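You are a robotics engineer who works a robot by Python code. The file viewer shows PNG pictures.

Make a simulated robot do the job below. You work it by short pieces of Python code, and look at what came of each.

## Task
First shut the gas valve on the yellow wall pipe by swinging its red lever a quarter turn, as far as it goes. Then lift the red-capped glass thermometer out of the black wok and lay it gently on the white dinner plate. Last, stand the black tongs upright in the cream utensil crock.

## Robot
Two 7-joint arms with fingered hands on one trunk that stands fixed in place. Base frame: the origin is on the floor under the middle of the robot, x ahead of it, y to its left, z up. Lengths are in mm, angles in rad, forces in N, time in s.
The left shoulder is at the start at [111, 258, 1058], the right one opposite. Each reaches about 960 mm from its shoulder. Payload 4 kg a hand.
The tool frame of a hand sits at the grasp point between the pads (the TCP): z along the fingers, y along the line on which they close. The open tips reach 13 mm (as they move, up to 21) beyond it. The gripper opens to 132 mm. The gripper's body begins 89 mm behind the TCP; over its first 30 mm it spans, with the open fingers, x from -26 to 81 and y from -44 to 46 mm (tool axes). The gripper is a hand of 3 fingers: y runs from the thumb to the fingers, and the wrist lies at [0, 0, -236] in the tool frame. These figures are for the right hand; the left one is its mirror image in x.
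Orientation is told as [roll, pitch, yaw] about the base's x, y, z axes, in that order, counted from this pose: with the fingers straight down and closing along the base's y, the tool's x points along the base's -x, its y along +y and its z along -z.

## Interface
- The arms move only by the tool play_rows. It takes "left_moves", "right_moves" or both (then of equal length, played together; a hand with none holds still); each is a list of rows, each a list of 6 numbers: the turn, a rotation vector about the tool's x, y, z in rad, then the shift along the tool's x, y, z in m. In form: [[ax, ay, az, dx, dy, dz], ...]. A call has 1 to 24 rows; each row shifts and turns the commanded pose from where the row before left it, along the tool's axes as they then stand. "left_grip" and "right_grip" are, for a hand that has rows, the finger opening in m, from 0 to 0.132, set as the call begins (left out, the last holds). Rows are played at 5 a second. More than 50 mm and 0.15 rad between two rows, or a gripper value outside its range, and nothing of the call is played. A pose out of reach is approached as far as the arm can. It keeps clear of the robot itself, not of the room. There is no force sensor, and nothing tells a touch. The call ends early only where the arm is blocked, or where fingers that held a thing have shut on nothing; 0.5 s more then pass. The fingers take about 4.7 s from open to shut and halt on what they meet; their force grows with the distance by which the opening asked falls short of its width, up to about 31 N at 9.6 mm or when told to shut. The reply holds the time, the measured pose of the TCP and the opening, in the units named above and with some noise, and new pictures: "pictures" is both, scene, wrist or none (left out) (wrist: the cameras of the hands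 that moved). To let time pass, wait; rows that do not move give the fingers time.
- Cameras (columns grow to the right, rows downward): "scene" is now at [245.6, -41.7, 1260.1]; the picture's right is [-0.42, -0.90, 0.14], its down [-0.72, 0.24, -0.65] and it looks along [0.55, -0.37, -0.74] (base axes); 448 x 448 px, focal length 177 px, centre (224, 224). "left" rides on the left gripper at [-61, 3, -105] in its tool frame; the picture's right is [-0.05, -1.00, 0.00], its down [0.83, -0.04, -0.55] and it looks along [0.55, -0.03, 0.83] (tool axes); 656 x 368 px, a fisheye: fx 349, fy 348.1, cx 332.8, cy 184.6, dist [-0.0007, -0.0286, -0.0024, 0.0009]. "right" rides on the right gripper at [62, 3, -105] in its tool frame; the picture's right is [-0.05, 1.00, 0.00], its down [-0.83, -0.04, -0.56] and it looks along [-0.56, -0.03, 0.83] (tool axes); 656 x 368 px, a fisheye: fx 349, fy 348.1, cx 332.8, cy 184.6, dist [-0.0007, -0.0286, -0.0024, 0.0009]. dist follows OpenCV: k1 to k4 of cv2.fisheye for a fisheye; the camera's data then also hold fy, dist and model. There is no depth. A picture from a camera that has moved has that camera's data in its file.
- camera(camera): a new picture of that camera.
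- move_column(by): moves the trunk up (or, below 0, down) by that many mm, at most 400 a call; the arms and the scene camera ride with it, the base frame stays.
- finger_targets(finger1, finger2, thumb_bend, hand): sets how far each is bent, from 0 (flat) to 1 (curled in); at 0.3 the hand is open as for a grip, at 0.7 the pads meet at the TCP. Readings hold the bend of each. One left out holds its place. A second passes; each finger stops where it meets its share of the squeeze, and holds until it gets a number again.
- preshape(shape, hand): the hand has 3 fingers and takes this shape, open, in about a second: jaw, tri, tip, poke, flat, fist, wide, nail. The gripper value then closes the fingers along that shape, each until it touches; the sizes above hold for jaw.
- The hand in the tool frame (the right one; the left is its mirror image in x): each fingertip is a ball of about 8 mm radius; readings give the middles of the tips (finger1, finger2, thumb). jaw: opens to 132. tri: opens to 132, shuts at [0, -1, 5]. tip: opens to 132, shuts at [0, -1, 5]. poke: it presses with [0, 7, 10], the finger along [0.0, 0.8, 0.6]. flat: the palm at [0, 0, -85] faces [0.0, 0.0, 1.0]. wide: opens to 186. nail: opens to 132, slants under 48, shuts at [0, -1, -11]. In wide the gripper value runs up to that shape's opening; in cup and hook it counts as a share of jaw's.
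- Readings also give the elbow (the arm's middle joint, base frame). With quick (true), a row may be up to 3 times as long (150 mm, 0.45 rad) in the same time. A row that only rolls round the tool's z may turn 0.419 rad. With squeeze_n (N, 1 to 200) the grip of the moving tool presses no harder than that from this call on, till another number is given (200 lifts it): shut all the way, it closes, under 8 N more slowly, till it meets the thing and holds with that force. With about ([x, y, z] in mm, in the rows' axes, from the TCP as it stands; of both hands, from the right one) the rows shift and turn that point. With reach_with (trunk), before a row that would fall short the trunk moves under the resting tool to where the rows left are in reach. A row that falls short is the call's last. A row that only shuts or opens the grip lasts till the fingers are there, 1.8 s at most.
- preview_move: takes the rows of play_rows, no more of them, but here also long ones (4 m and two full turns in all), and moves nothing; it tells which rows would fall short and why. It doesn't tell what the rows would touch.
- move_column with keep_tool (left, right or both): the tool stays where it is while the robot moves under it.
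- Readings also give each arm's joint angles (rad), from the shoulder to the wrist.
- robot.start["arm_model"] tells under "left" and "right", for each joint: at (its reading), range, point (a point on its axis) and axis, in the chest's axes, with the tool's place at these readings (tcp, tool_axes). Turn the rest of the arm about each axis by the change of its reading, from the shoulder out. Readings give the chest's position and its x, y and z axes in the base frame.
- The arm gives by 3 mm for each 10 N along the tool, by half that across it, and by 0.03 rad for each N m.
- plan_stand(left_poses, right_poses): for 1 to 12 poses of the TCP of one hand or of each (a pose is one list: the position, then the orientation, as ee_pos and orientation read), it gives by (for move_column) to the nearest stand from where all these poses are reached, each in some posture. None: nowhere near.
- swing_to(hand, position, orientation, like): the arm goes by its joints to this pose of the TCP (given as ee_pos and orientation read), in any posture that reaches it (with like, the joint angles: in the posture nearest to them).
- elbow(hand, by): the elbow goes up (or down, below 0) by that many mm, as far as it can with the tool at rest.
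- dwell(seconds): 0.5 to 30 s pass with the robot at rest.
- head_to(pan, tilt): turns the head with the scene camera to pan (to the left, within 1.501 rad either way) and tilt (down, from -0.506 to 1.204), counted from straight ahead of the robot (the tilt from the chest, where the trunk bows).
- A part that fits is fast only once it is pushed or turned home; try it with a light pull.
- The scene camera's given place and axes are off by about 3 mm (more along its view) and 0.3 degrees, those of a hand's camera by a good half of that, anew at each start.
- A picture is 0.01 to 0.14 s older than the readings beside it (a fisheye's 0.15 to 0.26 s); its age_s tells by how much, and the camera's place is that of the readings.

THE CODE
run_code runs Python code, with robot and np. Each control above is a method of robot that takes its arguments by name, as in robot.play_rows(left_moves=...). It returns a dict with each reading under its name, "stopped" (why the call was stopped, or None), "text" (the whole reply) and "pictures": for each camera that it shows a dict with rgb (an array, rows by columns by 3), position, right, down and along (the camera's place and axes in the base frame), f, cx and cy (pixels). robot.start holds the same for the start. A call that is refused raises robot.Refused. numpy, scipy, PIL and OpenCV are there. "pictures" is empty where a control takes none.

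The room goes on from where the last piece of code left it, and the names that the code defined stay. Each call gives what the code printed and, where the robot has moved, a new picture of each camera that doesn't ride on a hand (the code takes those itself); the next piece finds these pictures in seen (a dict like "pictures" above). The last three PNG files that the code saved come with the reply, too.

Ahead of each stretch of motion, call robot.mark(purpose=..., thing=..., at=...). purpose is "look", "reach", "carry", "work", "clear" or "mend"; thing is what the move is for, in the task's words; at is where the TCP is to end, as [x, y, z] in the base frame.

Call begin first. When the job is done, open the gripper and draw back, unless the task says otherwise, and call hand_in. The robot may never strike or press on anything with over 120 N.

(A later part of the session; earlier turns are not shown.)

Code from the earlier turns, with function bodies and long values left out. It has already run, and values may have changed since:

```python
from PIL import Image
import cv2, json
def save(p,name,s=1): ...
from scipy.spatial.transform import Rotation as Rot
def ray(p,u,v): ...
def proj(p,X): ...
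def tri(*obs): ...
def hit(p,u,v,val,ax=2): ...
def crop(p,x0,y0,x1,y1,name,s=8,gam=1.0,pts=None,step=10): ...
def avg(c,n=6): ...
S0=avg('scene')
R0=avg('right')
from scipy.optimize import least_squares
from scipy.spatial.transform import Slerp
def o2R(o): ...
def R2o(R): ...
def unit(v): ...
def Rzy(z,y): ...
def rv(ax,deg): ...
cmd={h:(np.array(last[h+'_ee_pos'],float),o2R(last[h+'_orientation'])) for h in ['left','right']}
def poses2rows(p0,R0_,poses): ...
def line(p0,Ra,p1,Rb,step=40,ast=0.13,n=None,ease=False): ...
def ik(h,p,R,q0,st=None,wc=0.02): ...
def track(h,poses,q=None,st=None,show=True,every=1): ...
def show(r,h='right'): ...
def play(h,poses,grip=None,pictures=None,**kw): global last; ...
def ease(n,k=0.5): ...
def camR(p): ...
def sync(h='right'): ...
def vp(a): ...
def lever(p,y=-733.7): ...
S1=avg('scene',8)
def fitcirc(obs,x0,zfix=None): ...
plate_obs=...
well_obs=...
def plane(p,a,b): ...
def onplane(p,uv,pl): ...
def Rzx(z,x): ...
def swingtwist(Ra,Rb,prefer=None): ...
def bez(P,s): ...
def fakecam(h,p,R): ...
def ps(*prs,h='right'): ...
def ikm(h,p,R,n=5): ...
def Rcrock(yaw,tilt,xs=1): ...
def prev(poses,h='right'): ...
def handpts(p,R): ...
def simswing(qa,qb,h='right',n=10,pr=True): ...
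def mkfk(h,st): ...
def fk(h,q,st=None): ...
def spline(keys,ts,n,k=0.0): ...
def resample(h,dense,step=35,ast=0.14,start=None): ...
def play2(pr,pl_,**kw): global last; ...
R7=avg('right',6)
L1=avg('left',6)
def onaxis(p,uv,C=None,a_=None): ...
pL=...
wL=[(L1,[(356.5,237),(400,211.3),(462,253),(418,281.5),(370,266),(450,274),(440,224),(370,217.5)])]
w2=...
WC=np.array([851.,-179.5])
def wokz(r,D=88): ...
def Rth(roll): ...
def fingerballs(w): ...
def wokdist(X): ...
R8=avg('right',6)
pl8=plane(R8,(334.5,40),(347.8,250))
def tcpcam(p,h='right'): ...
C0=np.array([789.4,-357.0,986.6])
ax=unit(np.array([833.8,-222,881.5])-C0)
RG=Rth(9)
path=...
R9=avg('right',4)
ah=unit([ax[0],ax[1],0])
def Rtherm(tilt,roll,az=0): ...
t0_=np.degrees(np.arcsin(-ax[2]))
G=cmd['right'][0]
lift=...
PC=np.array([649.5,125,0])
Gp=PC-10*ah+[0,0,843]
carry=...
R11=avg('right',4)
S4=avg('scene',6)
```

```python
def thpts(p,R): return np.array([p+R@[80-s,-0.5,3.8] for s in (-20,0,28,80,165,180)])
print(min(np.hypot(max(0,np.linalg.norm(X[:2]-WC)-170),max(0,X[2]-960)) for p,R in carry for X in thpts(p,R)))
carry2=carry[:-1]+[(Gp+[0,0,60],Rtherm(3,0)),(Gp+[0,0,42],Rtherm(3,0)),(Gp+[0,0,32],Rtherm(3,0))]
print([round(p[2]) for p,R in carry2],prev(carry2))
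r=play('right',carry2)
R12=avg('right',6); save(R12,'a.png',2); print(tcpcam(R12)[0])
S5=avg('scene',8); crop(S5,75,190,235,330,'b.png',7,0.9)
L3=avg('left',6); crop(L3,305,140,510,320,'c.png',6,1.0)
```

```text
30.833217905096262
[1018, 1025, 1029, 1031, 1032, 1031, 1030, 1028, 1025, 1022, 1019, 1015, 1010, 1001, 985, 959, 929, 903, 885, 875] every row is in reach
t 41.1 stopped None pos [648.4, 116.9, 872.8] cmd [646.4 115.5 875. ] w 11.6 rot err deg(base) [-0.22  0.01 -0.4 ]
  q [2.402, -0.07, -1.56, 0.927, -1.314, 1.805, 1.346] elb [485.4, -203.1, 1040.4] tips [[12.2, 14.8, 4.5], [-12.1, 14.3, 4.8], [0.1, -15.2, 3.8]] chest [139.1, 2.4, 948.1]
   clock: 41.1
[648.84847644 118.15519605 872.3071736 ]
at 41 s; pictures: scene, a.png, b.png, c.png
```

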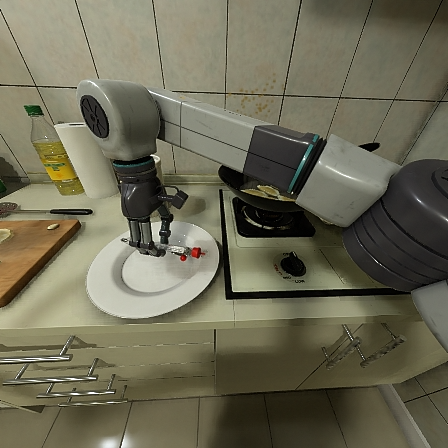

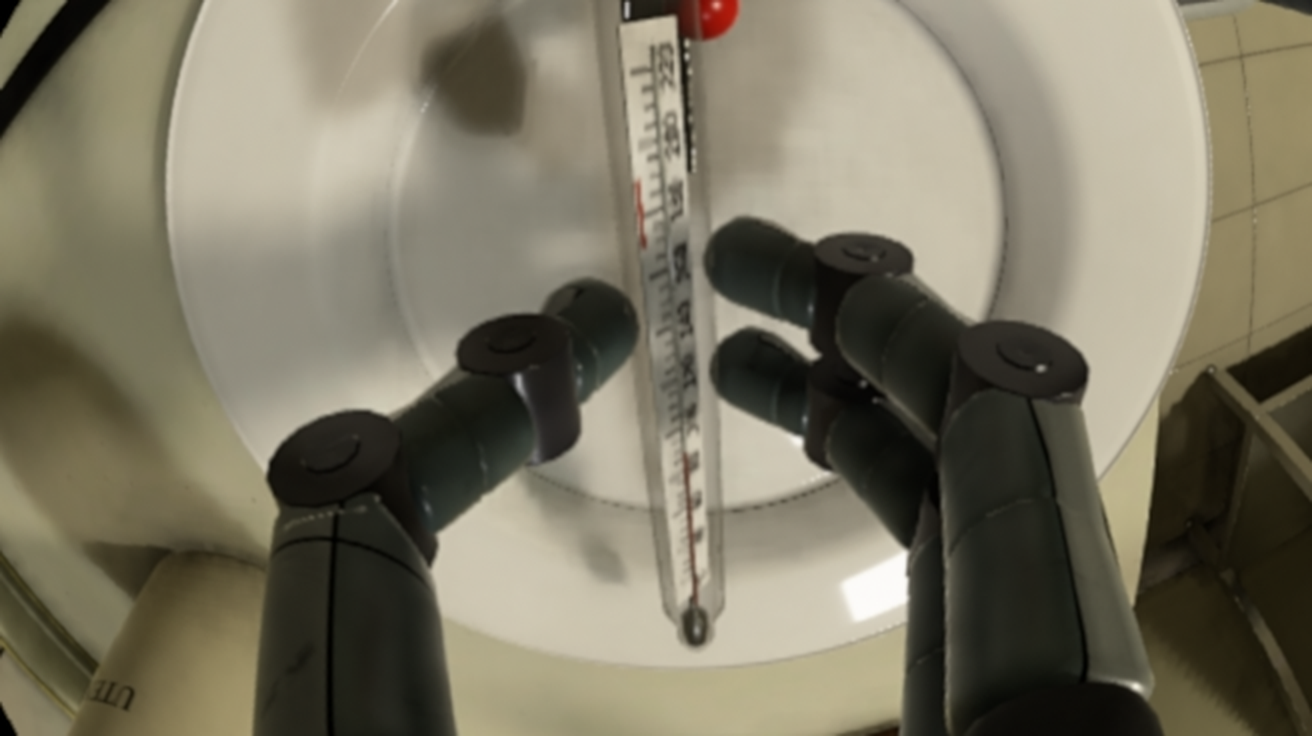

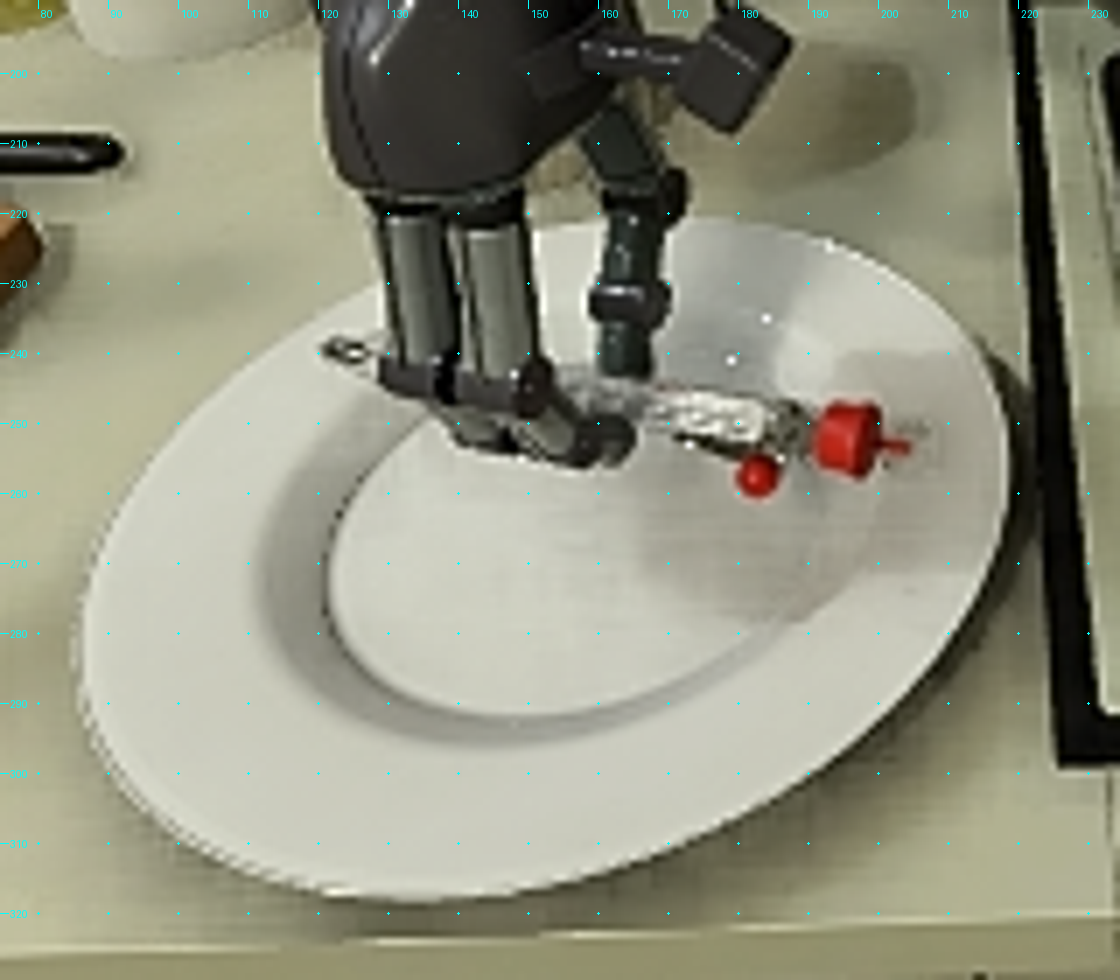

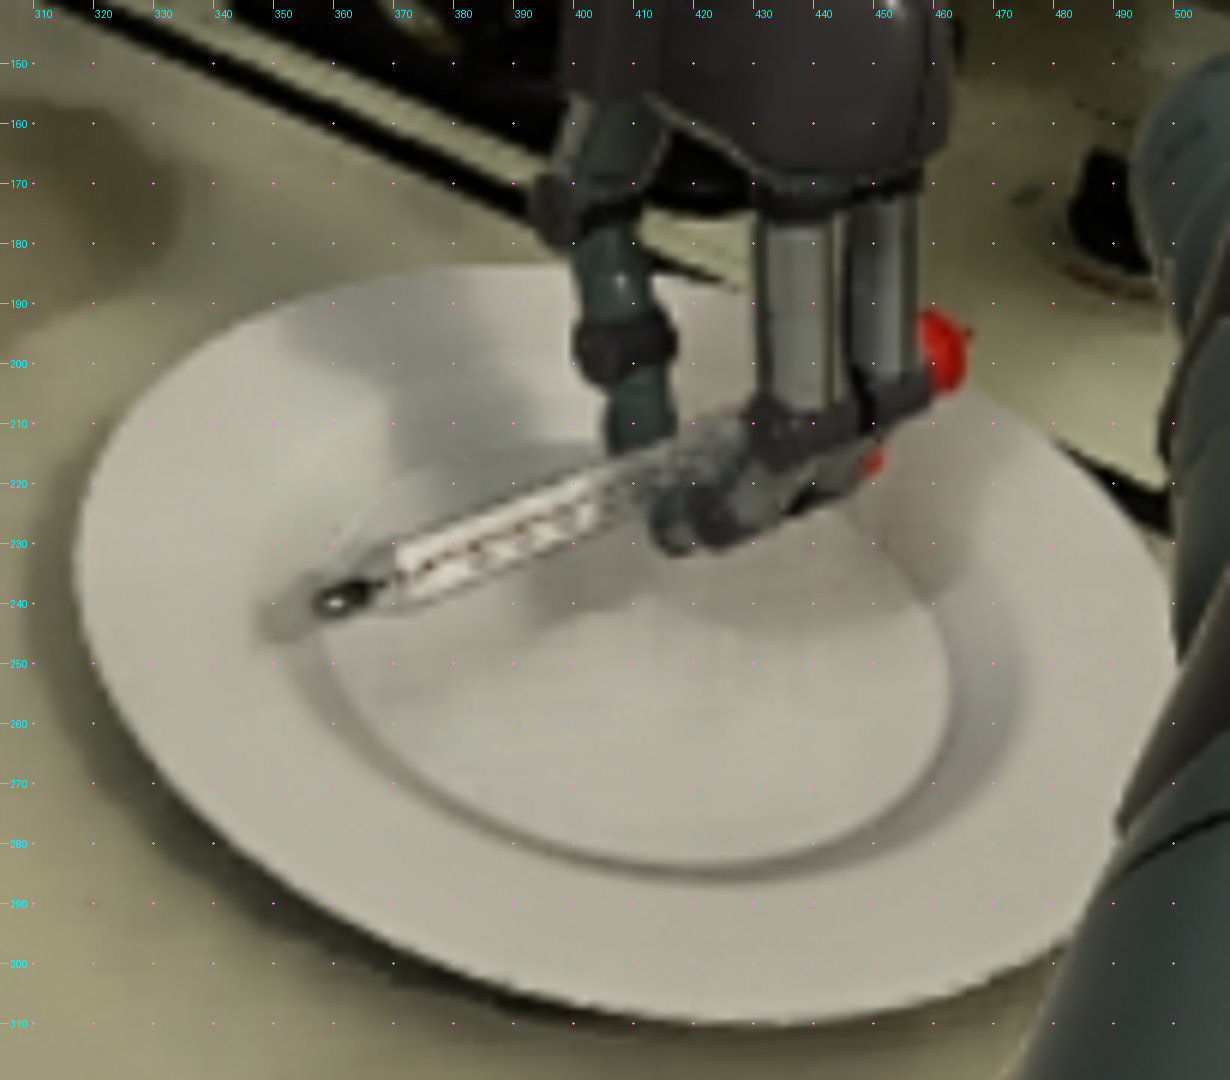

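```python
bulb=tri((R12,347,313.5),(L3,361.5,239.2)); print('bulb',bulb,tri((S5,124,239.7),(L3,361.5,239.2)),tri((S5,124,239.7),(R12,347,313.5)))
print('ball',tri((R12,353,4),(S5,182.6,257.6)),tri((L3,447.7,215.5),(S5,182.6,257.6)),tri((L3,447.7,215.5),(R12,353,4)))
print('cap',tri((L3,458,198.5),(S5,195.5,252.4)),'loop',tri((L3,466,195),(S5,204.5,253.3)))
rim=[(R12,[(83,100),(99.5,2),(107,200),(125,235),(350,333),(250,320),(440,320),(605,100),(589,8),(575,204)]),(L3,[(316.5,232),(390,183.3),(428,310),(330,201.5),(350,285.8),(480,297),(380,301),(480,214.5)]),(S5,[(85.3,284),(134,318),(218.5,254),(170,220.3),(110,244),(190,298),(100,308.5),(205,230)])]
print('rim',fitcirc(rim,[650,124,840,135]),fitcirc(rim[:2],[650,124,840,135]))
wl=[(R12,[(195,115),(205,175),(502,110),(480,35),(350,255.5),(290,247),(400,247)]),(L3,[(357,239),(462.5,255),(418,283.3),(370,268),(450,277)]),(S5,[(121.5,272),(148,291.7),(130,254),(130,286.5),(175,285)])]
print('well',fitcirc(wl,[650,124,823,78]),fitcirc(wl[:2],[650,124,823,78]))
w3=[(R12,[(155,120),(537,100),(350,288),(175,35)]),(L3,[(475,255),(421,287.3),(370,271.5),(450,282)]),(S5,[(110,272),(146,296.3),(120,251.5),(120,289),(175,288.7)])]
print('ledge',fitcirc(w3,[650,124,833,95]))
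p,R=tcpcam(R12); print(thpts(p,R).round(1)); print(R.T@(bulb[0]-p))
```

```text
bulb (array([677.1, 206.7, 864.6]), [1.3, 1.3]) (array([680.9, 203.6, 862.8]), [0.9, 0.9]) (array([673. , 197.9, 871. ]), [0.2, 0.2])
ball (array([623.5,  66.9, 863.8]), [2.9, 2.9]) (array([627.5,  65.6, 858. ]), [1.4, 1.4]) (array([623.9,  70.2, 860.4]), [1.1, 1.1])
cap (array([627.4,  37.6, 874.3]), [0.3, 0.3]) loop (array([622.4,  19.3, 875.6]), [1.0, 1.0])
rim (array([645.7, 127.6, 845.9, 132.8]), np.float64(3.21), np.float64(1.81)) (array([645.5, 128.2, 845.6, 133.3]), np.float64(3.49), np.float64(1.57))
well (array([644.3, 127. , 827.9,  76.8]), np.float64(3.49), np.float64(1.77)) (array([644.2, 127.6, 826.9,  77.4]), np.float64(2.15), np.float64(1.49))
ledge (array([644.9, 127.5, 839.4,  91.5]), np.float64(2.71), np.float64(1.13))
[[617.4  23.2 874.1]
 [623.8  42.1 873. ]
 [632.7  68.6 871.4]
 [649.3 117.8 868.5]
 [676.4 198.2 863.8]
 [681.1 212.4 862.9]]
[-93.21567815   1.49897613   2.51432549]
at 41 s; pictures: none, as the robot has not moved
```

```python
def projv(p,X):
    d=np.atleast_2d(X)-p['position']; x,y,z=d@p['right'],d@p['down'],d@p['along']
    if p.get('model')=='fisheye':
        r=np.hypot(x,y); t=np.arctan2(r,z); k=p['dist']; td=t*(1+k[0]*t**2+k[1]*t**4+k[2]*t**6+k[3]*t**8)
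        return np.c_[p['cx']+p['f']*td*x/r,p['cy']+p['fy']*td*y/r]
    return np.c_[p['cx']+p['f']*x/z,p['cy']+p['f']*y/z]
def pert(p,x):
    q=dict(p); Rr=Rot.from_rotvec(np.radians(x[3:6])).as_matrix(); q['position']=p['position']+x[:3]
    for k in ('right','down','along'): q[k]=Rr@p[k]
    return q
TH=np.linspace(0,2*np.pi,361)
def circres(p,uvs,c,z,r_):
    U=projv(p,np.c_[c[0]+r_*np.cos(TH),c[1]+r_*np.sin(TH),np.full_like(TH,z)]); A=U[:-1];D=U[1:]-A; out=[]
    for uv in uvs:
        t=np.clip(((uv-A)*D).sum(1)/(D*D).sum(1),0,1); E=uv-(A+t[:,None]*D); k=np.argmin((E*E).sum(1))
        out.append((D[k,0]*E[k,1]-D[k,1]*E[k,0])/np.linalg.norm(D[k]))
    return out
cams=[S0,S1,R0,L1,R12,L3,S5]; idx={id(c):i for i,c in enumerate(cams)}
sets=[plate_obs+pL+rim,well_obs+wL+wl,w2+w3]
ptobs=[[(R12,347,313.5),(L3,361.5,239.2),(S5,124,239.7)],[(R12,353,4),(L3,447.7,215.5),(S5,182.6,257.6)],[(L3,458,198.5),(S5,195.5,252.4)]]
def fun(x):
    cs=[pert(c,x[17+6*i:23+6*i]) for i,c in enumerate(cams)]; out=[]
    for k,(S_,sg) in enumerate(zip(sets,(0.5,0.7,1.2))):
        for p,uvs in S_: out+=[v/sg for v in circres(cs[idx[id(p)]],uvs,x[:2],x[2+2*k],x[3+2*k])]
    for k,O in enumerate(ptobs):
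        for p,u,v in O: out+=list((projv(cs[idx[id(p)]],x[8+3*k:11+3*k])[0]-[u,v])/0.8)
    for i,c in enumerate(cams):
        sp=2 if c.get('model') else 4
        out+=list(x[17+6*i:20+6*i]/sp)+list(x[20+6*i:23+6*i]/0.35)
    return np.array(out)
x0=np.r_[650,124,840,135,823,78,833,95,677,206,864,624,68,860,627,38,874,np.zeros(6*len(cams))]
s=least_squares(fun,x0); x=s.x; print(x[:8].round(1),x[8:17].reshape(3,3).round(1),s.fun.std()); print(x[17:].reshape(-1,6).round(2))
c12=pert(R12,x[41:47]); p,R=tcpcam(c12); print(p,thpts(p,R).round(1))
```

```text
[644.6 126.5 844.  134.4 825.1  77.9 837.   93.2] [[677.1 205.3 862.7]
 [623.6  67.6 857.6]
 [623.4  39.2 873.9]] 1.1751545533582597
[[-0.6   1.26  0.77  0.3   0.29  0.08]
 [-2.96  0.76  1.03  0.02  0.3   0.09]
 [ 1.13  1.94  1.13  0.18  0.18 -0.01]
 [-0.92  0.53 -0.23 -0.23  0.39 -0.14]
 [ 2.17 -2.81 -0.62  0.27  0.58  0.  ]
 [-0.06  0.15 -0.91 -0.1   0.44 -0.1 ]
 [-5.73 -1.23  0.7   0.55  0.11  0.03]]
[649.91173235 115.85567048 871.73038813] [[618.5  20.9 873.4]
 [624.8  39.8 872.3]
 [633.7  66.3 870.8]
 [650.3 115.5 867.9]
 [677.3 196.  863.3]
 [682.1 210.2 862.5]]
at 41 s; pictures: none, as the robot has not moved
```

```python
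pA=cmd['right'][0].copy()
path=[(pA+np.array([-2,0.5,0])*min(1,d/18)+[0,0,-d],Rtherm(3-0.7*min(1,d/18),0)) for d in (5,11,16,19.5,22,24,25.5)]
r=play('right',path)
R13=avg('right',6); print(tcpcam(R13)[0])
def inhand(pa_,pb_,boxes):
    out=[]
    for x0,y0,x1,y1 in boxes:
        A=cv2.resize(pa_['rgb'][y0:y1,x0:x1],None,fx=4,fy=4,interpolation=cv2.INTER_CUBIC); m=6; ya=max(0,y0-m)
        B=cv2.resize(pb_['rgb'][ya:y1+m,x0-m:x1+m],None,fx=4,fy=4,interpolation=cv2.INTER_CUBIC)
        M=cv2.matchTemplate(B,A,cv2.TM_CCOEFF_NORMED); _,v,_,l=cv2.minMaxLoc(M); out.append((l[0]/4-m,l[1]/4-(y0-ya),round(v,2)))
    return out
bx=[(314,18,340,82),(338,300,357,325)]
print(inhand(R12,R13,bx))
save(R13,'a.png',2)
S6=avg('scene',8); crop(S6,75,190,235,330,'b.png',7,0.9)
L4=avg('left',6); crop(L4,305,140,510,320,'c.png',6,1.0)
```

```text
t 42.7 stopped None pos [645.4, 115.6, 850.1] cmd [644.4 116.  849.5] w 11.7 rot err deg(base) [-0.37  0.31 -0.41]
  q [2.382, -0.045, -1.599, 0.981, -1.3, 1.749, 1.365] elb [489.8, -207.6, 1034.5] tips [[12.2, 14.8, 4.5], [-12.1, 14.3, 4.8], [0.1, -15.2, 3.8]] chest [138.7, 2.2, 948.4]
   clock: 42.7
[645.89635102 117.45475723 848.96676132]
[(0.0, 0.0, 0.99), (-0.25, -1.0, 0.87)]
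at 43 s; pictures: scene, a.png, b.png, c.png
```

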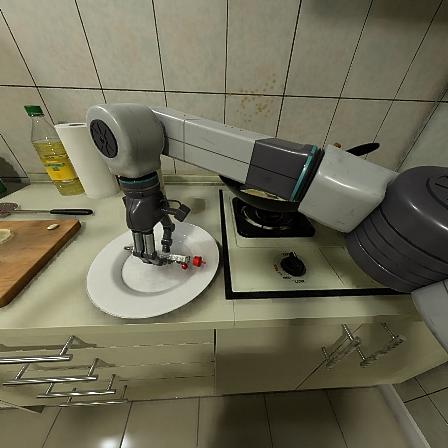

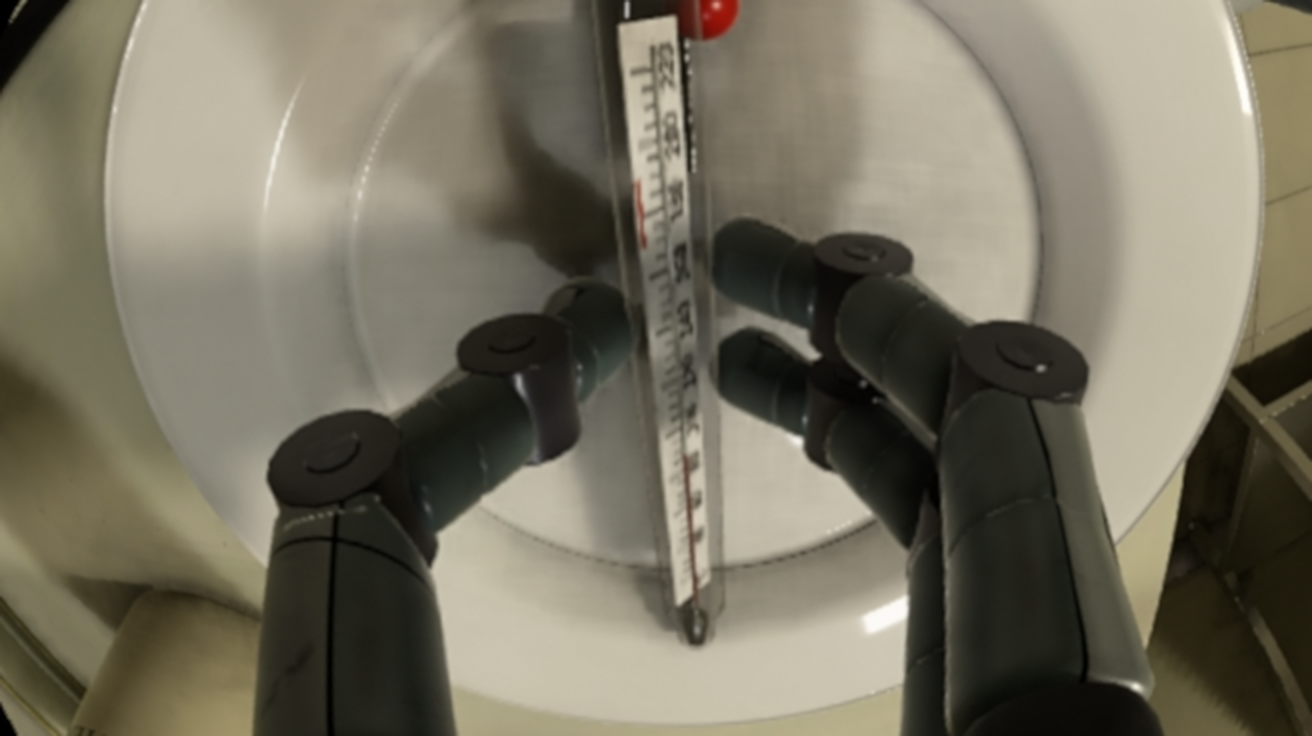

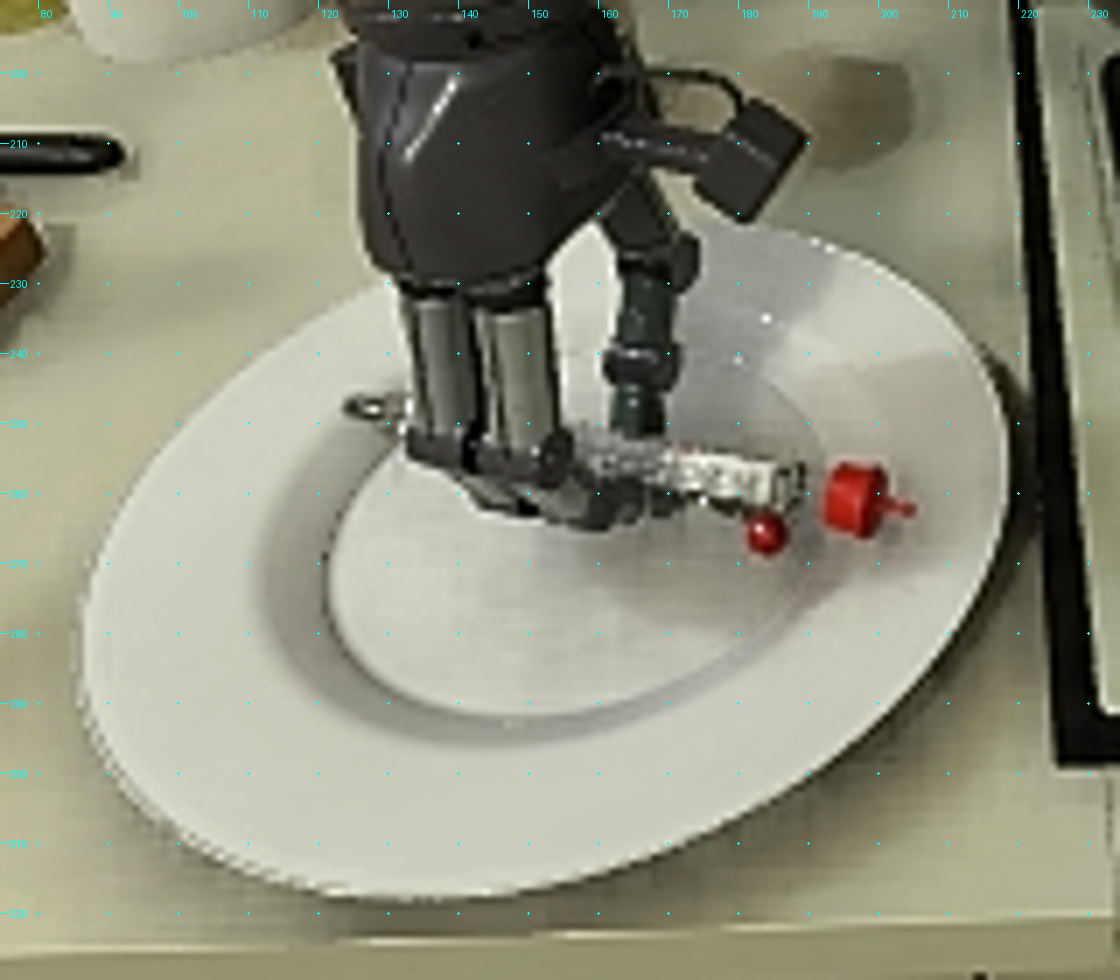

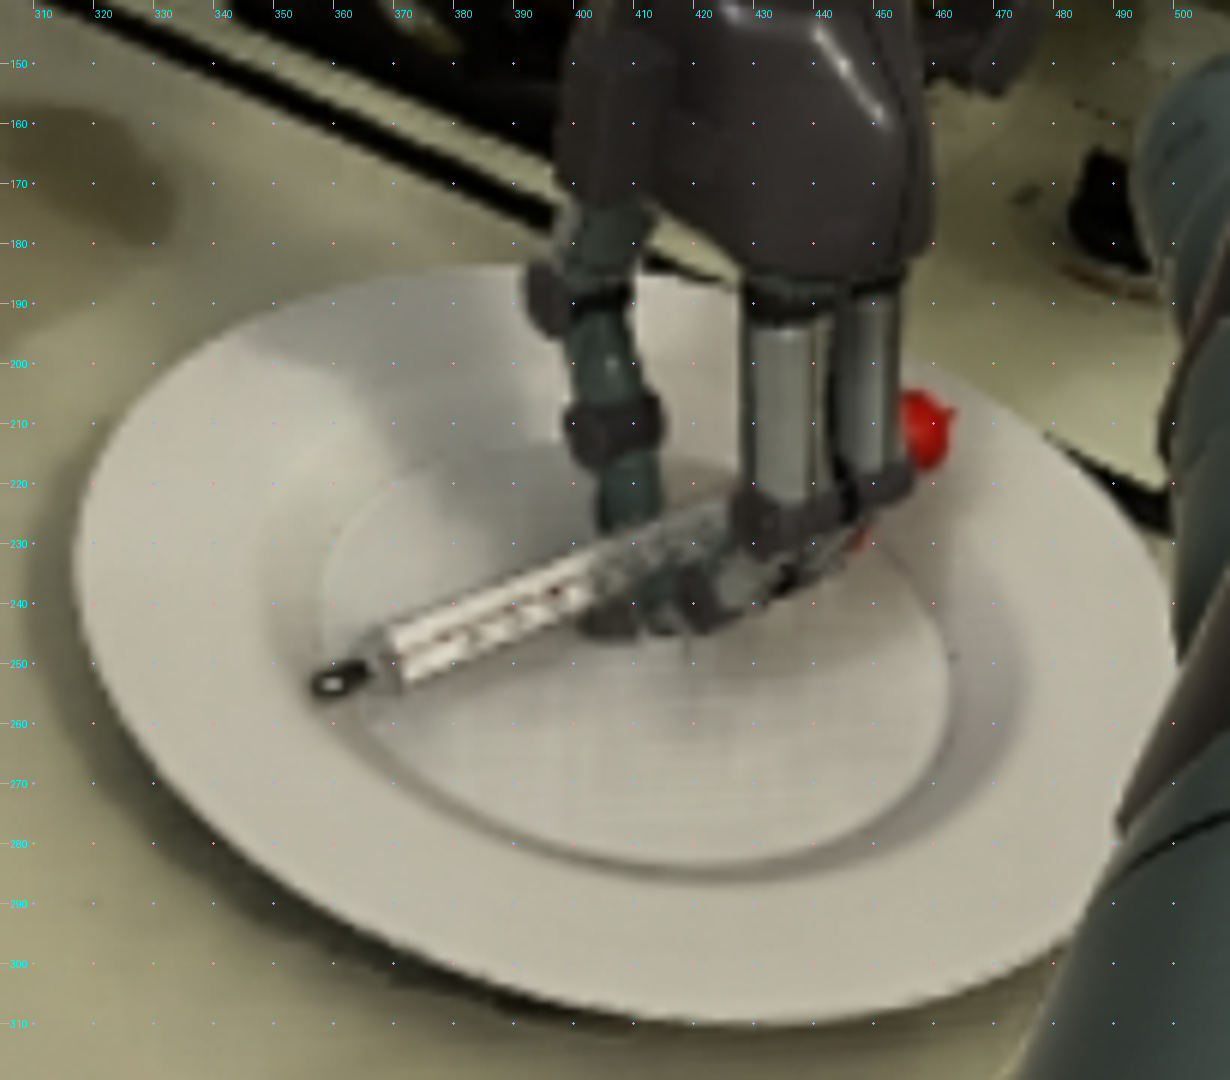

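```python
pB,RB=cmd['right']
r=play('right',[(pB+[0,0,-d],RB) for d in (1.5,3,4)])
R14=avg('right',6); print(tcpcam(R14)[0],inhand(R13,R14,bx))
def side(ps,box,name,s=4,gam=1):
    x0,y0,x1,y1=box; a=np.hstack([p['rgb'][y0:y1,x0:x1] for p in ps]); a=(255*(a/255.)**gam).astype(np.uint8)
    Image.fromarray(cv2.resize(a,None,fx=s,fy=s,interpolation=cv2.INTER_CUBIC)).save(name)
side([R12,R13,R14],(260,0,400,345),'a.png',3)
S7=avg('scene',8); side([S6,S7],(150,235,220,290),'b.png',10,1.5)
L5=avg('left',6); side([L4,L5],(340,195,480,275),'c.png',5,1.5)
```

```text
t 43.7 stopped None pos [647.1, 115.9, 845.1] cmd [644.4 116.  845.5] w 11.7 rot err deg(base) [-0.37  0.31 -0.41]
  q [2.377, -0.044, -1.6, 0.988, -1.304, 1.745, 1.368] elb [492.0, -209.2, 1032.1] tips [[12.8, 13.2, 4.7], [-12.1, 14.3, 4.8], [0.2, -14.2, 3.9]] chest [139.1, 2.2, 948.1]
   clock: 43.7
[645.35526831 117.41550191 844.08875174] [(0.75, 1.25, 0.91), (0.75, 4.75, 0.99)]
at 44 s; pictures: scene, a.png, b.png, c.png
```

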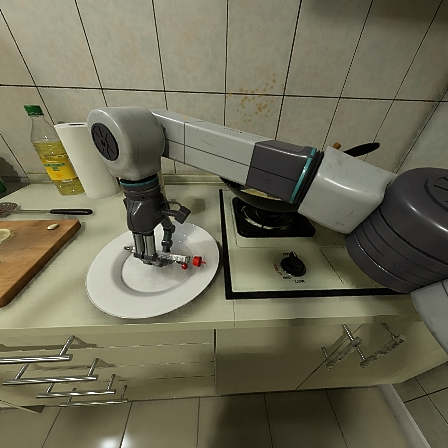

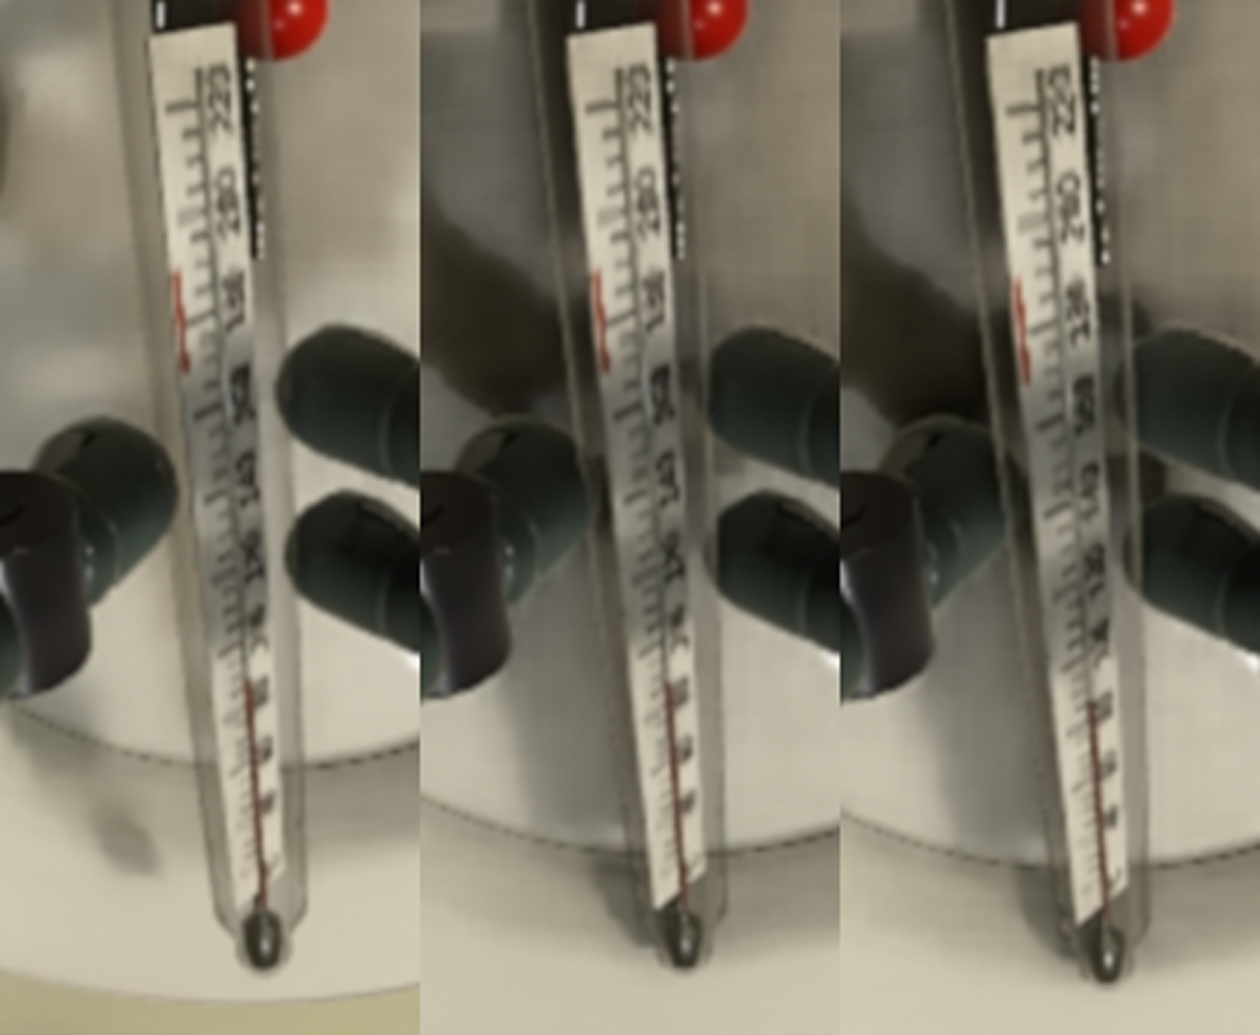

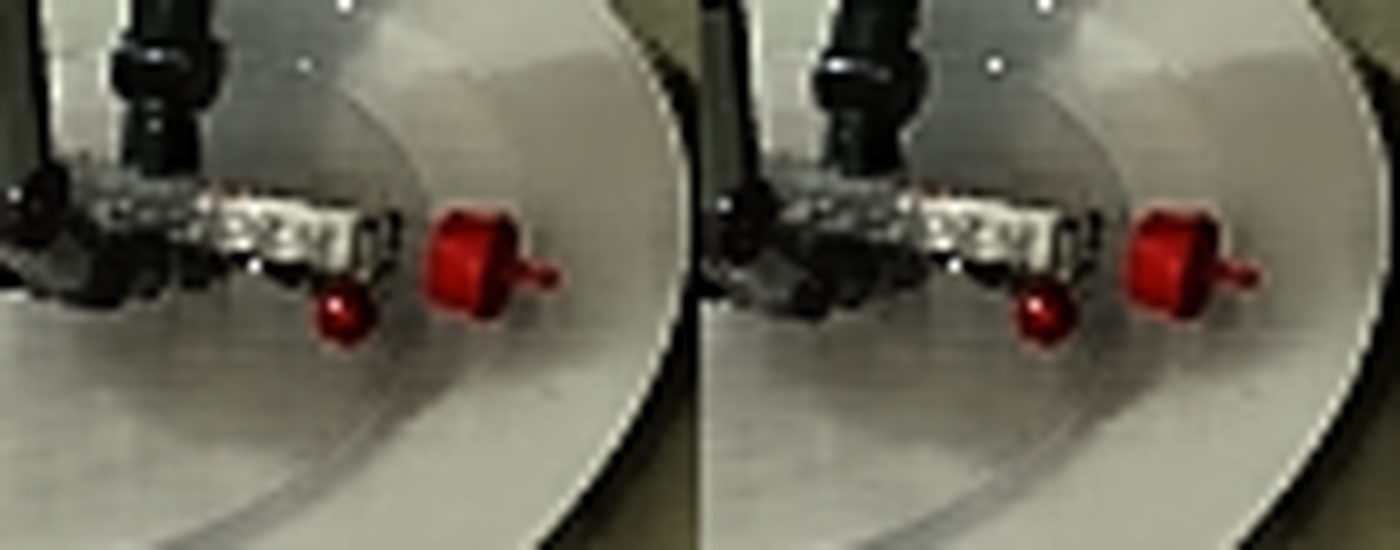

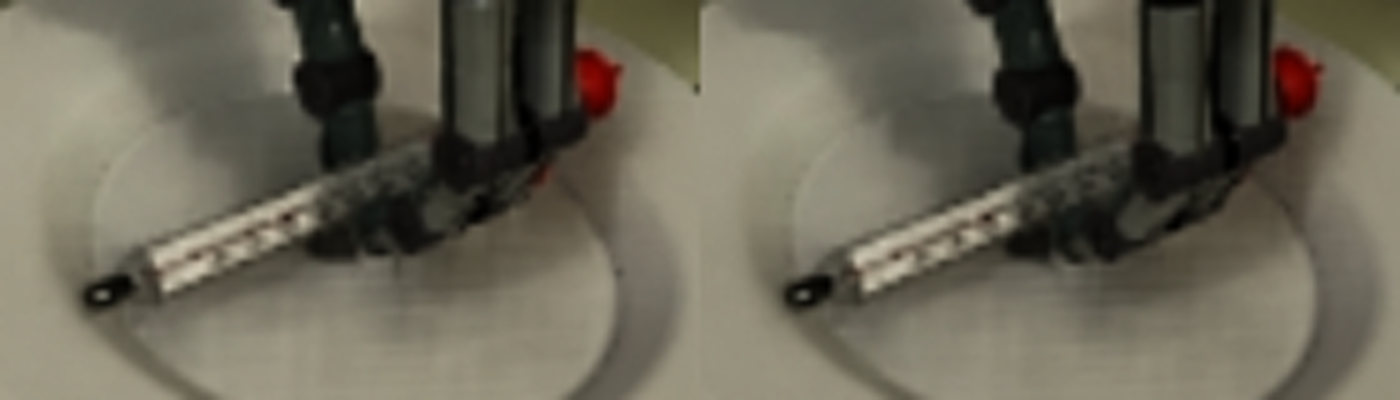

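```python
print('spot1',tri((R7,411.5,93),(R11,485,32.5)), 'spot2',tri((R7,446.5,81),(R11,521.5,9.5)), tri((R7,446.5,81),(R0,425,232.5)))
print('panel corners',tri((R11,626,44),(R8,599.5,66),(R9,598.5,57.5)),tri((R11,638,118.5),(R8,623,135.5),(R9,626,131)))
crop(R7,255,0,560,130,'a.png',5,0.6,step=20)
H=np.array([595.8,-434.8,833.]); ta=unit(np.array([830,-415.3,850.])-H); print(ta)
Rt=Rzx(np.array([0,0,-1.])+ta*ta[2],-ta)
Gt=H+45*ta+[0,0,5]
pC,RC=cmd['right']
up=[(pC+[0,0,8],RC),(pC+[0,-1,24],RC)]
sl=Slerp([0,1],Rot.from_matrix([RC,Rt]))
pre=Gt+[0,0,70]
dense=[(bez([up[-1][0],pC+[-10,-10,130],[530,-130,975],[560,-330,975],pre+[-5,5,60],pre],s),sl(np.clip((s-0.08)/0.8,0,1)).as_matrix()) for s in np.linspace(0.01,1,100)]
go=up+resample('right',dense,step=36,start=up[-1])
def bodypts(p,R,w=45):
    L=[(b,r_) for b,r_ in fingerballs(w)]+[(np.array([0,0,z]),47) for z in (-110,-150,-190,-236)]+[(np.array([65,0,-120]),25),(np.array([-35,0,-125]),20)]
    return [(p+R@b,r_) for b,r_ in L]
def wokout(X): return np.hypot(max(0,np.linalg.norm(X[:2]-WC)-170),X[2]-960)
print(len(go),min(wokout(X)-r_ for p,R in go+[(Gt,Rt)] for X,r_ in bodypts(p,R)),prev(go))
qg=track('right',go+[(Gt,Rt)],every=5)
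CK=np.array([891,218.])
for yaw in (20,30,40,50):
    Rc=Rcrock(yaw,0); sl2=Slerp([0,1],Rot.from_matrix([Rt,Rc]))
    seq=[(bez([Gt+[0,0,50],Gt+[-60,0,280],[700,-100,1220],[*CK,1200]],s),sl2(min(1,s*1.1)).as_matrix()) for s in np.linspace(.1,1,10)]+[(np.array([*CK,z]),Rc) for z in (1150,1100,1060,1020)]
    print(yaw,prev(go[3::5]+[(Gt,Rt)]+seq)); track('right',seq,qg,every=3)
```

```text
spot1 (array([ 715.8, -362.6,  810.7]), [0.4, 0.4]) spot2 (array([ 678.2, -377.4,  813.8]), [1.0, 1.0]) (array([ 677.8, -358.4,  856.3]), [19.1, 19.1])
panel corners (array([ 583.2, -337.1,  821.5]), [0.7, 1.6, 1.5]) (array([ 586.5, -271.9,  826.3]), [0.5, 1.8, 1.7])
[0.9939545  0.08275881 0.0721487 ]
21 58.97711492999031 every row is in reach
0 [644. 116. 854.] [ 2.39 -0.04 -1.61  0.98 -1.29  1.74  1.35] 0.0 elb [ 490. -210. 1034.]
5 [611.  31. 942.] [ 2.57  0.21 -1.62  1.24 -1.14  1.8   1.56] 0.0 elb [ 467. -297. 1090.]
10 [ 581. -135.  967.] [ 2.68  0.68 -1.66  1.59 -1.11  1.84  1.76] 0.0 elb [ 404. -445. 1089.]
15 [ 590. -306.  966.] [ 2.72  1.05 -1.7   1.62 -1.23  1.94  1.76] 0.0 elb [ 328. -535. 1046.]
20 [ 641. -431.  911.] [ 2.64  1.2  -1.74  1.46 -1.41  1.87  1.76] 0.0 elb [ 301. -561. 1008.]
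21 [ 641. -431.  841.] [ 2.54  1.27 -1.77  1.56 -1.45  1.74  1.78] 0.0 elb [ 289. -571.  985.]
20 right hand would fall short: row 10, 11, 12, 13, 14, 15, 16, 17 (row 10: joint 1, 7 at its end (1 is at the shoulder); short by 28.0 mm and 0.122 rad; another posture of the arm reaches the last pose; with reach_with the robot looks for a place from which the rows are in reach)
0 [ 628. -421.  956.] [ 2.64  1.2  -1.69  1.36 -1.22  1.92  1.98] 0.0 elb [ 299. -561. 1010.]
3 [ 648. -294. 1105.] [ 2.63  1.16 -1.56  1.36 -0.74  1.55  2.91] 0.0 elb [ 308. -554. 1019.]
6 [ 741.  -62. 1186.] [ 2.97  0.88 -2.16  1.86  0.22  0.02  3.  ] 36.2 elb [ 330. -502. 1103.]
9 [ 891.  218. 1200.] [ 2.51 -0.2  -1.64  0.86  0.6  -0.74  2.91] 0.0 elb [ 466. -158. 1066.]
12 [ 891.  218. 1060.] [ 2.14 -0.11 -1.47  1.09  0.11 -0.85  3.  ] 0.0 elb [ 502. -188.  955.]
13 [ 891.  218. 1020.] [ 2.02 -0.11 -1.42  1.1  -0.02 -0.86  2.99] 0.0 elb [ 503. -188.  918.]
30 right hand would fall short: row 10, 11, 12, 13, 14, 15 (row 10: joint 1, 7 at its end (1 is at the shoulder); short by 8.0 mm and 0.035 rad; another posture of the arm reaches the last pose; with reach_with the robot looks for a place from which the rows are in reach)
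0 [ 628. -421.  956.] [ 2.64  1.19 -1.7   1.34 -1.22  1.94  1.96] 0.0 elb [ 302. -559. 1012.]
3 [ 648. -294. 1105.] [ 2.64  1.1  -1.59  1.28 -0.7   1.64  2.87] 0.0 elb [ 323. -544. 1028.]
6 [ 741.  -62. 1186.] [ 2.97  0.86 -2.19  1.75  0.22  0.28  3.  ] 31.2 elb [ 335. -496. 1107.]
9 [ 891.  218. 1200.] [ 2.53 -0.1  -1.68  0.95  0.68 -0.54  2.88] 0.0 elb [ 471. -190. 1073.]
12 [ 891.  218. 1060.] [ 2.11 -0.03 -1.43  1.14  0.15 -0.66  2.92] 0.0 elb [ 507. -216.  947.]
13 [ 891.  218. 1020.] [ 1.99 -0.03 -1.37  1.16  0.03 -0.66  2.9 ] 0.0 elb [ 506. -215.  907.]
40 right hand would fall short: row 11, 12, 13, 14, 15 (row 11: joint 1, 7 at its end (1 is at the shoulder); short by 67.0 mm and 0.244 rad; another posture of the arm reaches the last pose; with reach_with the robot looks for a place from which the rows are in reach)
0 [ 628. -421.  956.] [ 2.65  1.17 -1.7   1.33 -1.23  1.95  1.95] 0.0 elb [ 306. -557. 1015.]
3 [ 648. -294. 1105.] [ 2.65  1.04 -1.62  1.19 -0.66  1.73  2.82] 0.0 elb [ 337. -533. 1038.]
6 [ 741.  -62. 1186.] [ 2.97  0.81 -2.22  1.62  0.25  0.53  3.  ] 24.7 elb [ 343. -483. 1116.]
9 [ 891.  218. 1200.] [ 2.58 -0.05 -1.81  0.96  0.86 -0.29  2.82] 0.0 elb [ 468. -209. 1088.]
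12 [ 891.  218. 1060.] [ 2.11  0.04 -1.43  1.16  0.28 -0.45  2.81] 0.0 elb [ 509. -237.  947.]
13 [ 891.  218. 1020.] [ 1.98  0.03 -1.36  1.18  0.16 -0.45  2.78] 0.0 elb [ 508. -235.  906.]
50 right hand would fall short: row 11, 12, 13, 14 (row 11: joint 1, 7 at its end (1 is at the shoulder); short by 21.0 mm and 0.07 rad; another posture of the arm reaches the last pose; with reach_with the robot looks for a place from which the rows are in reach)
0 [ 628. -421.  956.] [ 2.65  1.16 -1.71  1.32 -1.23  1.97  1.94] 0.0 elb [ 309. -555. 1017.]
3 [ 648. -294. 1105.] [ 2.68  0.98 -1.7   1.11 -0.61  1.81  2.76] 0.0 elb [ 348. -520. 1051.]
6 [ 741.  -62. 1186.] [ 2.97  0.73 -2.27  1.47  0.29  0.76  3.  ] 16.7 elb [ 354. -464. 1128.]
9 [ 891.  218. 1200.] [ 2.55 -0.03 -1.66  0.93  1.49 -0.23  2.08] 0.1 elb [ 471. -213. 1082.]
12 [ 891.  218. 1060.] [ 2.08  0.06 -1.35  1.16  0.65 -0.3   2.38] 0.0 elb [ 509. -244.  939.]
13 [ 891.  218. 1020.] [ 1.97  0.06 -1.29  1.18  0.54 -0.3   2.38] 0.0 elb [ 508. -245.  903.]
at 44 s; pictures: scene, a.png
```

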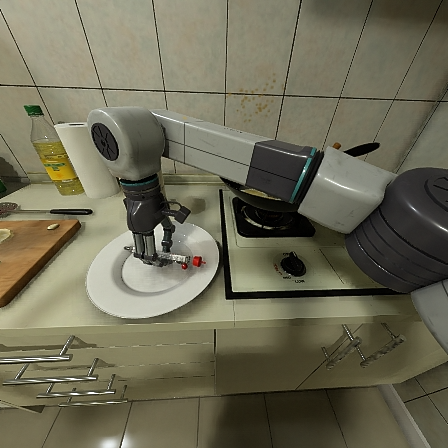

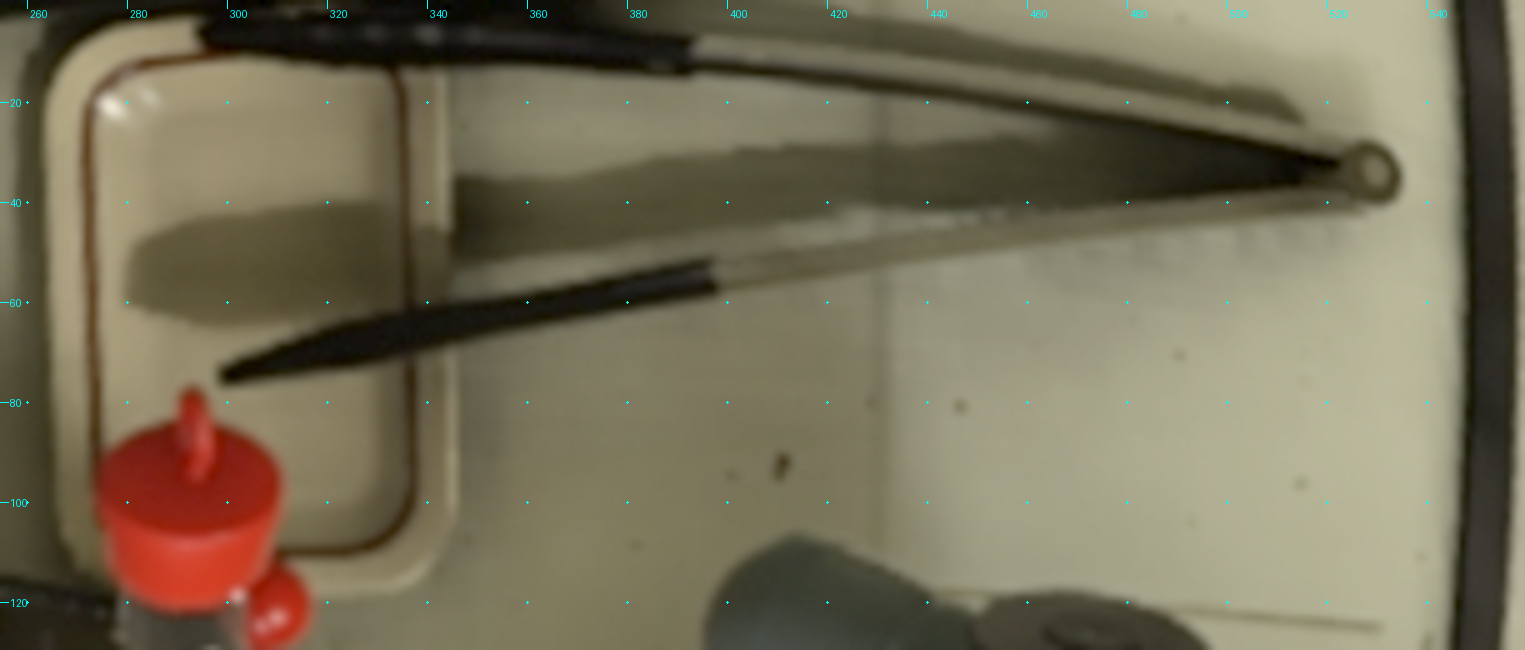

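```python
def tongpts(p,R,sg=45):
    return np.array([p+R@[sg-s,y*(5+s*0.13),5+z] for s in (0,120,180,238) for y in (1,-1) for z in (12,-12)])
def carrypath(qa,qb,P_,n=40,w=lambda s:np.array([s,s,s])):
    out=[];q=np.array(qa,float)
    for s in np.arange(1,n+1)/n:
        qr=np.array(qa)*(1-s)+np.array(qb)*s; wj=np.array(qa[4:])+(np.array(qb[4:])-np.array(qa[4:]))*w(s); X=bez(P_,s)
        sol=least_squares(lambda v:np.r_[fk('right',np.r_[v,wj])[0]-X,20*(v[2]-qr[2])],q[:4]); q=np.r_[sol.x,wj]
        p,R,_=fk('right',q); out.append((X,Rot.from_matrix(R).as_matrix(),q))
    return out
PL=Gt+[0,0,50]; qa,_=ik('right',PL,Rt,qg)
for yaw in (30,40):
    Rc=Rcrock(yaw,0); PT=np.array([*CK,1200.]); qb,e=ik('right',PT,Rc,[2.55,-0.08,-1.7,0.95,0.8,-0.45,2.8])
    cp=carrypath(qa,qb,[PL,PL+[-20,0,200],[720,-100,1230],PT],w=lambda s:np.array([s,s,1-(1-s)**2]))
    print(yaw,qb.round(2),e)
    for p,R,q in cp[3::4]: T=tongpts(p,R); print(p.round(),'z',R[:,2].round(2),'tip',T[-4:].mean(0).round(),q.round(2))
    seq=[(p,R) for p,R,q in cp[3::4]]+[(np.array([*CK,z]),Rc) for z in (1150,1100,1060,1020)]
    print(prev(go[3::5]+[(Gt,Rt)]+seq))
```

```text
30 [ 2.5  -0.1  -1.64  0.94  0.67 -0.56  2.84] 0.004421316704060314
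[ 638. -421.  949.] z [ 0.35  0.31 -0.88] tip [ 820. -460. 1002.] [ 2.69  1.41 -1.72  1.58 -1.22  1.6   1.97]
[ 642. -394. 1003.] z [ 0.52  0.53 -0.67] tip [ 808. -479. 1056.] [ 2.71  1.51 -1.71  1.64 -1.01  1.36  2.16]
[ 653. -351. 1052.] z [ 0.58  0.69 -0.44] tip [ 811. -461. 1075.] [ 2.67  1.52 -1.7   1.7  -0.8   1.12  2.32]
[ 671. -294. 1095.] z [ 0.57  0.79 -0.24] tip [ 826. -407. 1073.] [ 2.6   1.46 -1.69  1.75 -0.59  0.88  2.46]
[ 694. -226. 1132.] z [ 0.54  0.84 -0.06] tip [ 845. -323. 1061.] [ 2.54  1.34 -1.69  1.78 -0.38  0.64  2.57]
[ 723. -148. 1162.] z [0.52 0.85 0.07] tip [ 861. -218. 1046.] [ 2.49  1.16 -1.68  1.79 -0.17  0.4   2.67]
[ 758.  -62. 1184.] z [0.54 0.83 0.14] tip [ 870. -106. 1034.] [ 2.47  0.93 -1.67  1.75  0.04  0.16  2.75]
[ 797.   28. 1199.] z [0.61 0.78 0.14] tip [ 876.    4. 1024.] [ 2.48  0.67 -1.66  1.64  0.25 -0.08  2.8 ]
[ 842.  123. 1204.] z [0.72 0.69 0.09] tip [ 884.  111. 1016.] [ 2.49  0.35 -1.65  1.42  0.46 -0.32  2.83]
[ 891.  218. 1200.] z [ 0.87  0.5  -0.  ] tip [ 895.  220. 1007.] [ 2.5  -0.1  -1.64  0.94  0.67 -0.56  2.84]
every row is in reach
40 [ 2.51 -0.04 -1.66  0.96  0.86 -0.36  2.68] 0.0018360942280922041
[ 638. -421.  949.] z [ 0.32  0.32 -0.89] tip [ 822. -455.  999.] [ 2.69  1.4  -1.73  1.55 -1.2   1.62  1.94]
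[ 642. -394. 1003.] z [ 0.47  0.56 -0.68] tip [ 813. -469. 1053.] [ 2.7   1.48 -1.72  1.6  -0.97  1.4   2.1 ]
[ 653. -351. 1052.] z [ 0.52  0.72 -0.46] tip [ 819. -448. 1075.] [ 2.66  1.49 -1.71  1.64 -0.74  1.18  2.23]
[ 671. -294. 1095.] z [ 0.5   0.83 -0.25] tip [ 835. -394. 1076.] [ 2.6   1.43 -1.7   1.69 -0.51  0.96  2.35]
[ 694. -226. 1132.] z [ 0.46  0.88 -0.07] tip [ 855. -310. 1065.] [ 2.53  1.31 -1.7   1.72 -0.28  0.74  2.45]
[ 723. -148. 1162.] z [0.44 0.9  0.06] tip [ 870. -207. 1051.] [ 2.49  1.13 -1.69  1.73 -0.06  0.52  2.54]
[ 758.  -62. 1184.] z [0.46 0.88 0.13] tip [ 877.  -96. 1037.] [ 2.48  0.92 -1.68  1.7   0.17  0.3   2.6 ]
[ 797.   28. 1199.] z [0.52 0.84 0.14] tip [ 881.   11. 1026.] [ 2.48  0.66 -1.68  1.59  0.4   0.08  2.64]
[ 842.  123. 1204.] z [0.62 0.78 0.09] tip [ 886.  115. 1016.] [ 2.5   0.36 -1.67  1.38  0.63 -0.14  2.67]
[ 891.  218. 1200.] z [0.77 0.64 0.  ] tip [ 895.  221. 1007.] [ 2.51 -0.04 -1.66  0.96  0.86 -0.36  2.68]
every row is in reach
at 44 s; pictures: scene
```

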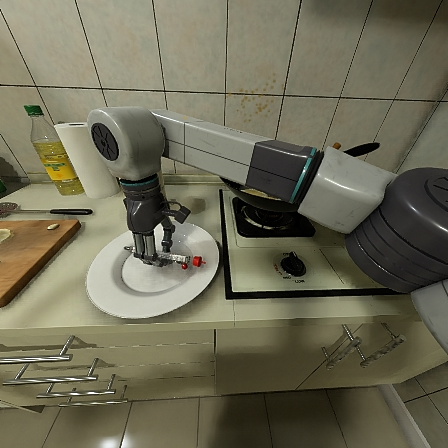

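```python
robot.mark(purpose='clear',thing='red-capped glass thermometer',at=go[3][0].tolist())
r=play('right',[cmd['right']]*3,grip=44)
for i in range(3):
    if r['right_grip_width']<27: r=play('right',[cmd['right']]*2)
r=play('right',go[:4])
L6=avg('left',4); crop(L6,305,140,510,320,'c.png',5,1.0)
if not r['stopped']:
    robot.mark(purpose='reach',thing='black tongs',at=Gt.tolist())
    r=play('right',go[4:])
R15=avg('right',6); save(R15,'a.png',2); print(tcpcam(R15)[0])
S8=avg('scene',8); save(S8,'b.png',3)
```

```text
t 45.5 stopped None pos [646.1, 113.8, 845.4] cmd [644.4 116.  845.5] w 43.3 rot err deg(base) [-0.37  0.31 -0.41]
  q [2.375, -0.04, -1.6, 0.993, -1.304, 1.744, 1.37] elb [491.7, -213.2, 1029.8] tips [[12.3, 29.1, 4.5], [-11.9, 29.2, 5.0], [0.4, -30.5, 4.6]] chest [139.1, 2.3, 948.2]
   clock: 45.5
t 46.8 stopped None pos [633.6, 90.2, 913.0] cmd [631.9  90.  913.1] w 43.3 rot err deg(base) [ 0.04 -0.16 -0.09]
  q [2.461, 0.028, -1.543, 1.038, -1.264, 1.827, 1.401] elb [479.5, -234.8, 1062.6] tips [[12.7, 29.7, 5.2], [-11.9, 29.2, 5.0], [0.4, -30.5, 4.6]] chest [138.7, 1.9, 948.3]
   clock: 46.8
t 51.1 stopped None pos [641.4, -432.9, 910.4] cmd [ 640.5 -431.1  911.2] w 43.5 rot err deg(base) [-0.18  0.11 -0.42]
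  q [2.601, 1.203, -1.682, 1.47, -1.435, 1.894, 1.775] elb [300.6, -562.0, 1005.4] tips [[12.7, 29.7, 5.2], [-11.9, 29.2, 5.0], [0.4, -30.5, 4.6]] chest [137.9, -0.7, 946.4]
   clock: 51.1
[ 642.23402651 -432.45592059  910.22569608]
at 51 s; pictures: scene, c.png, a.png, b.png
```

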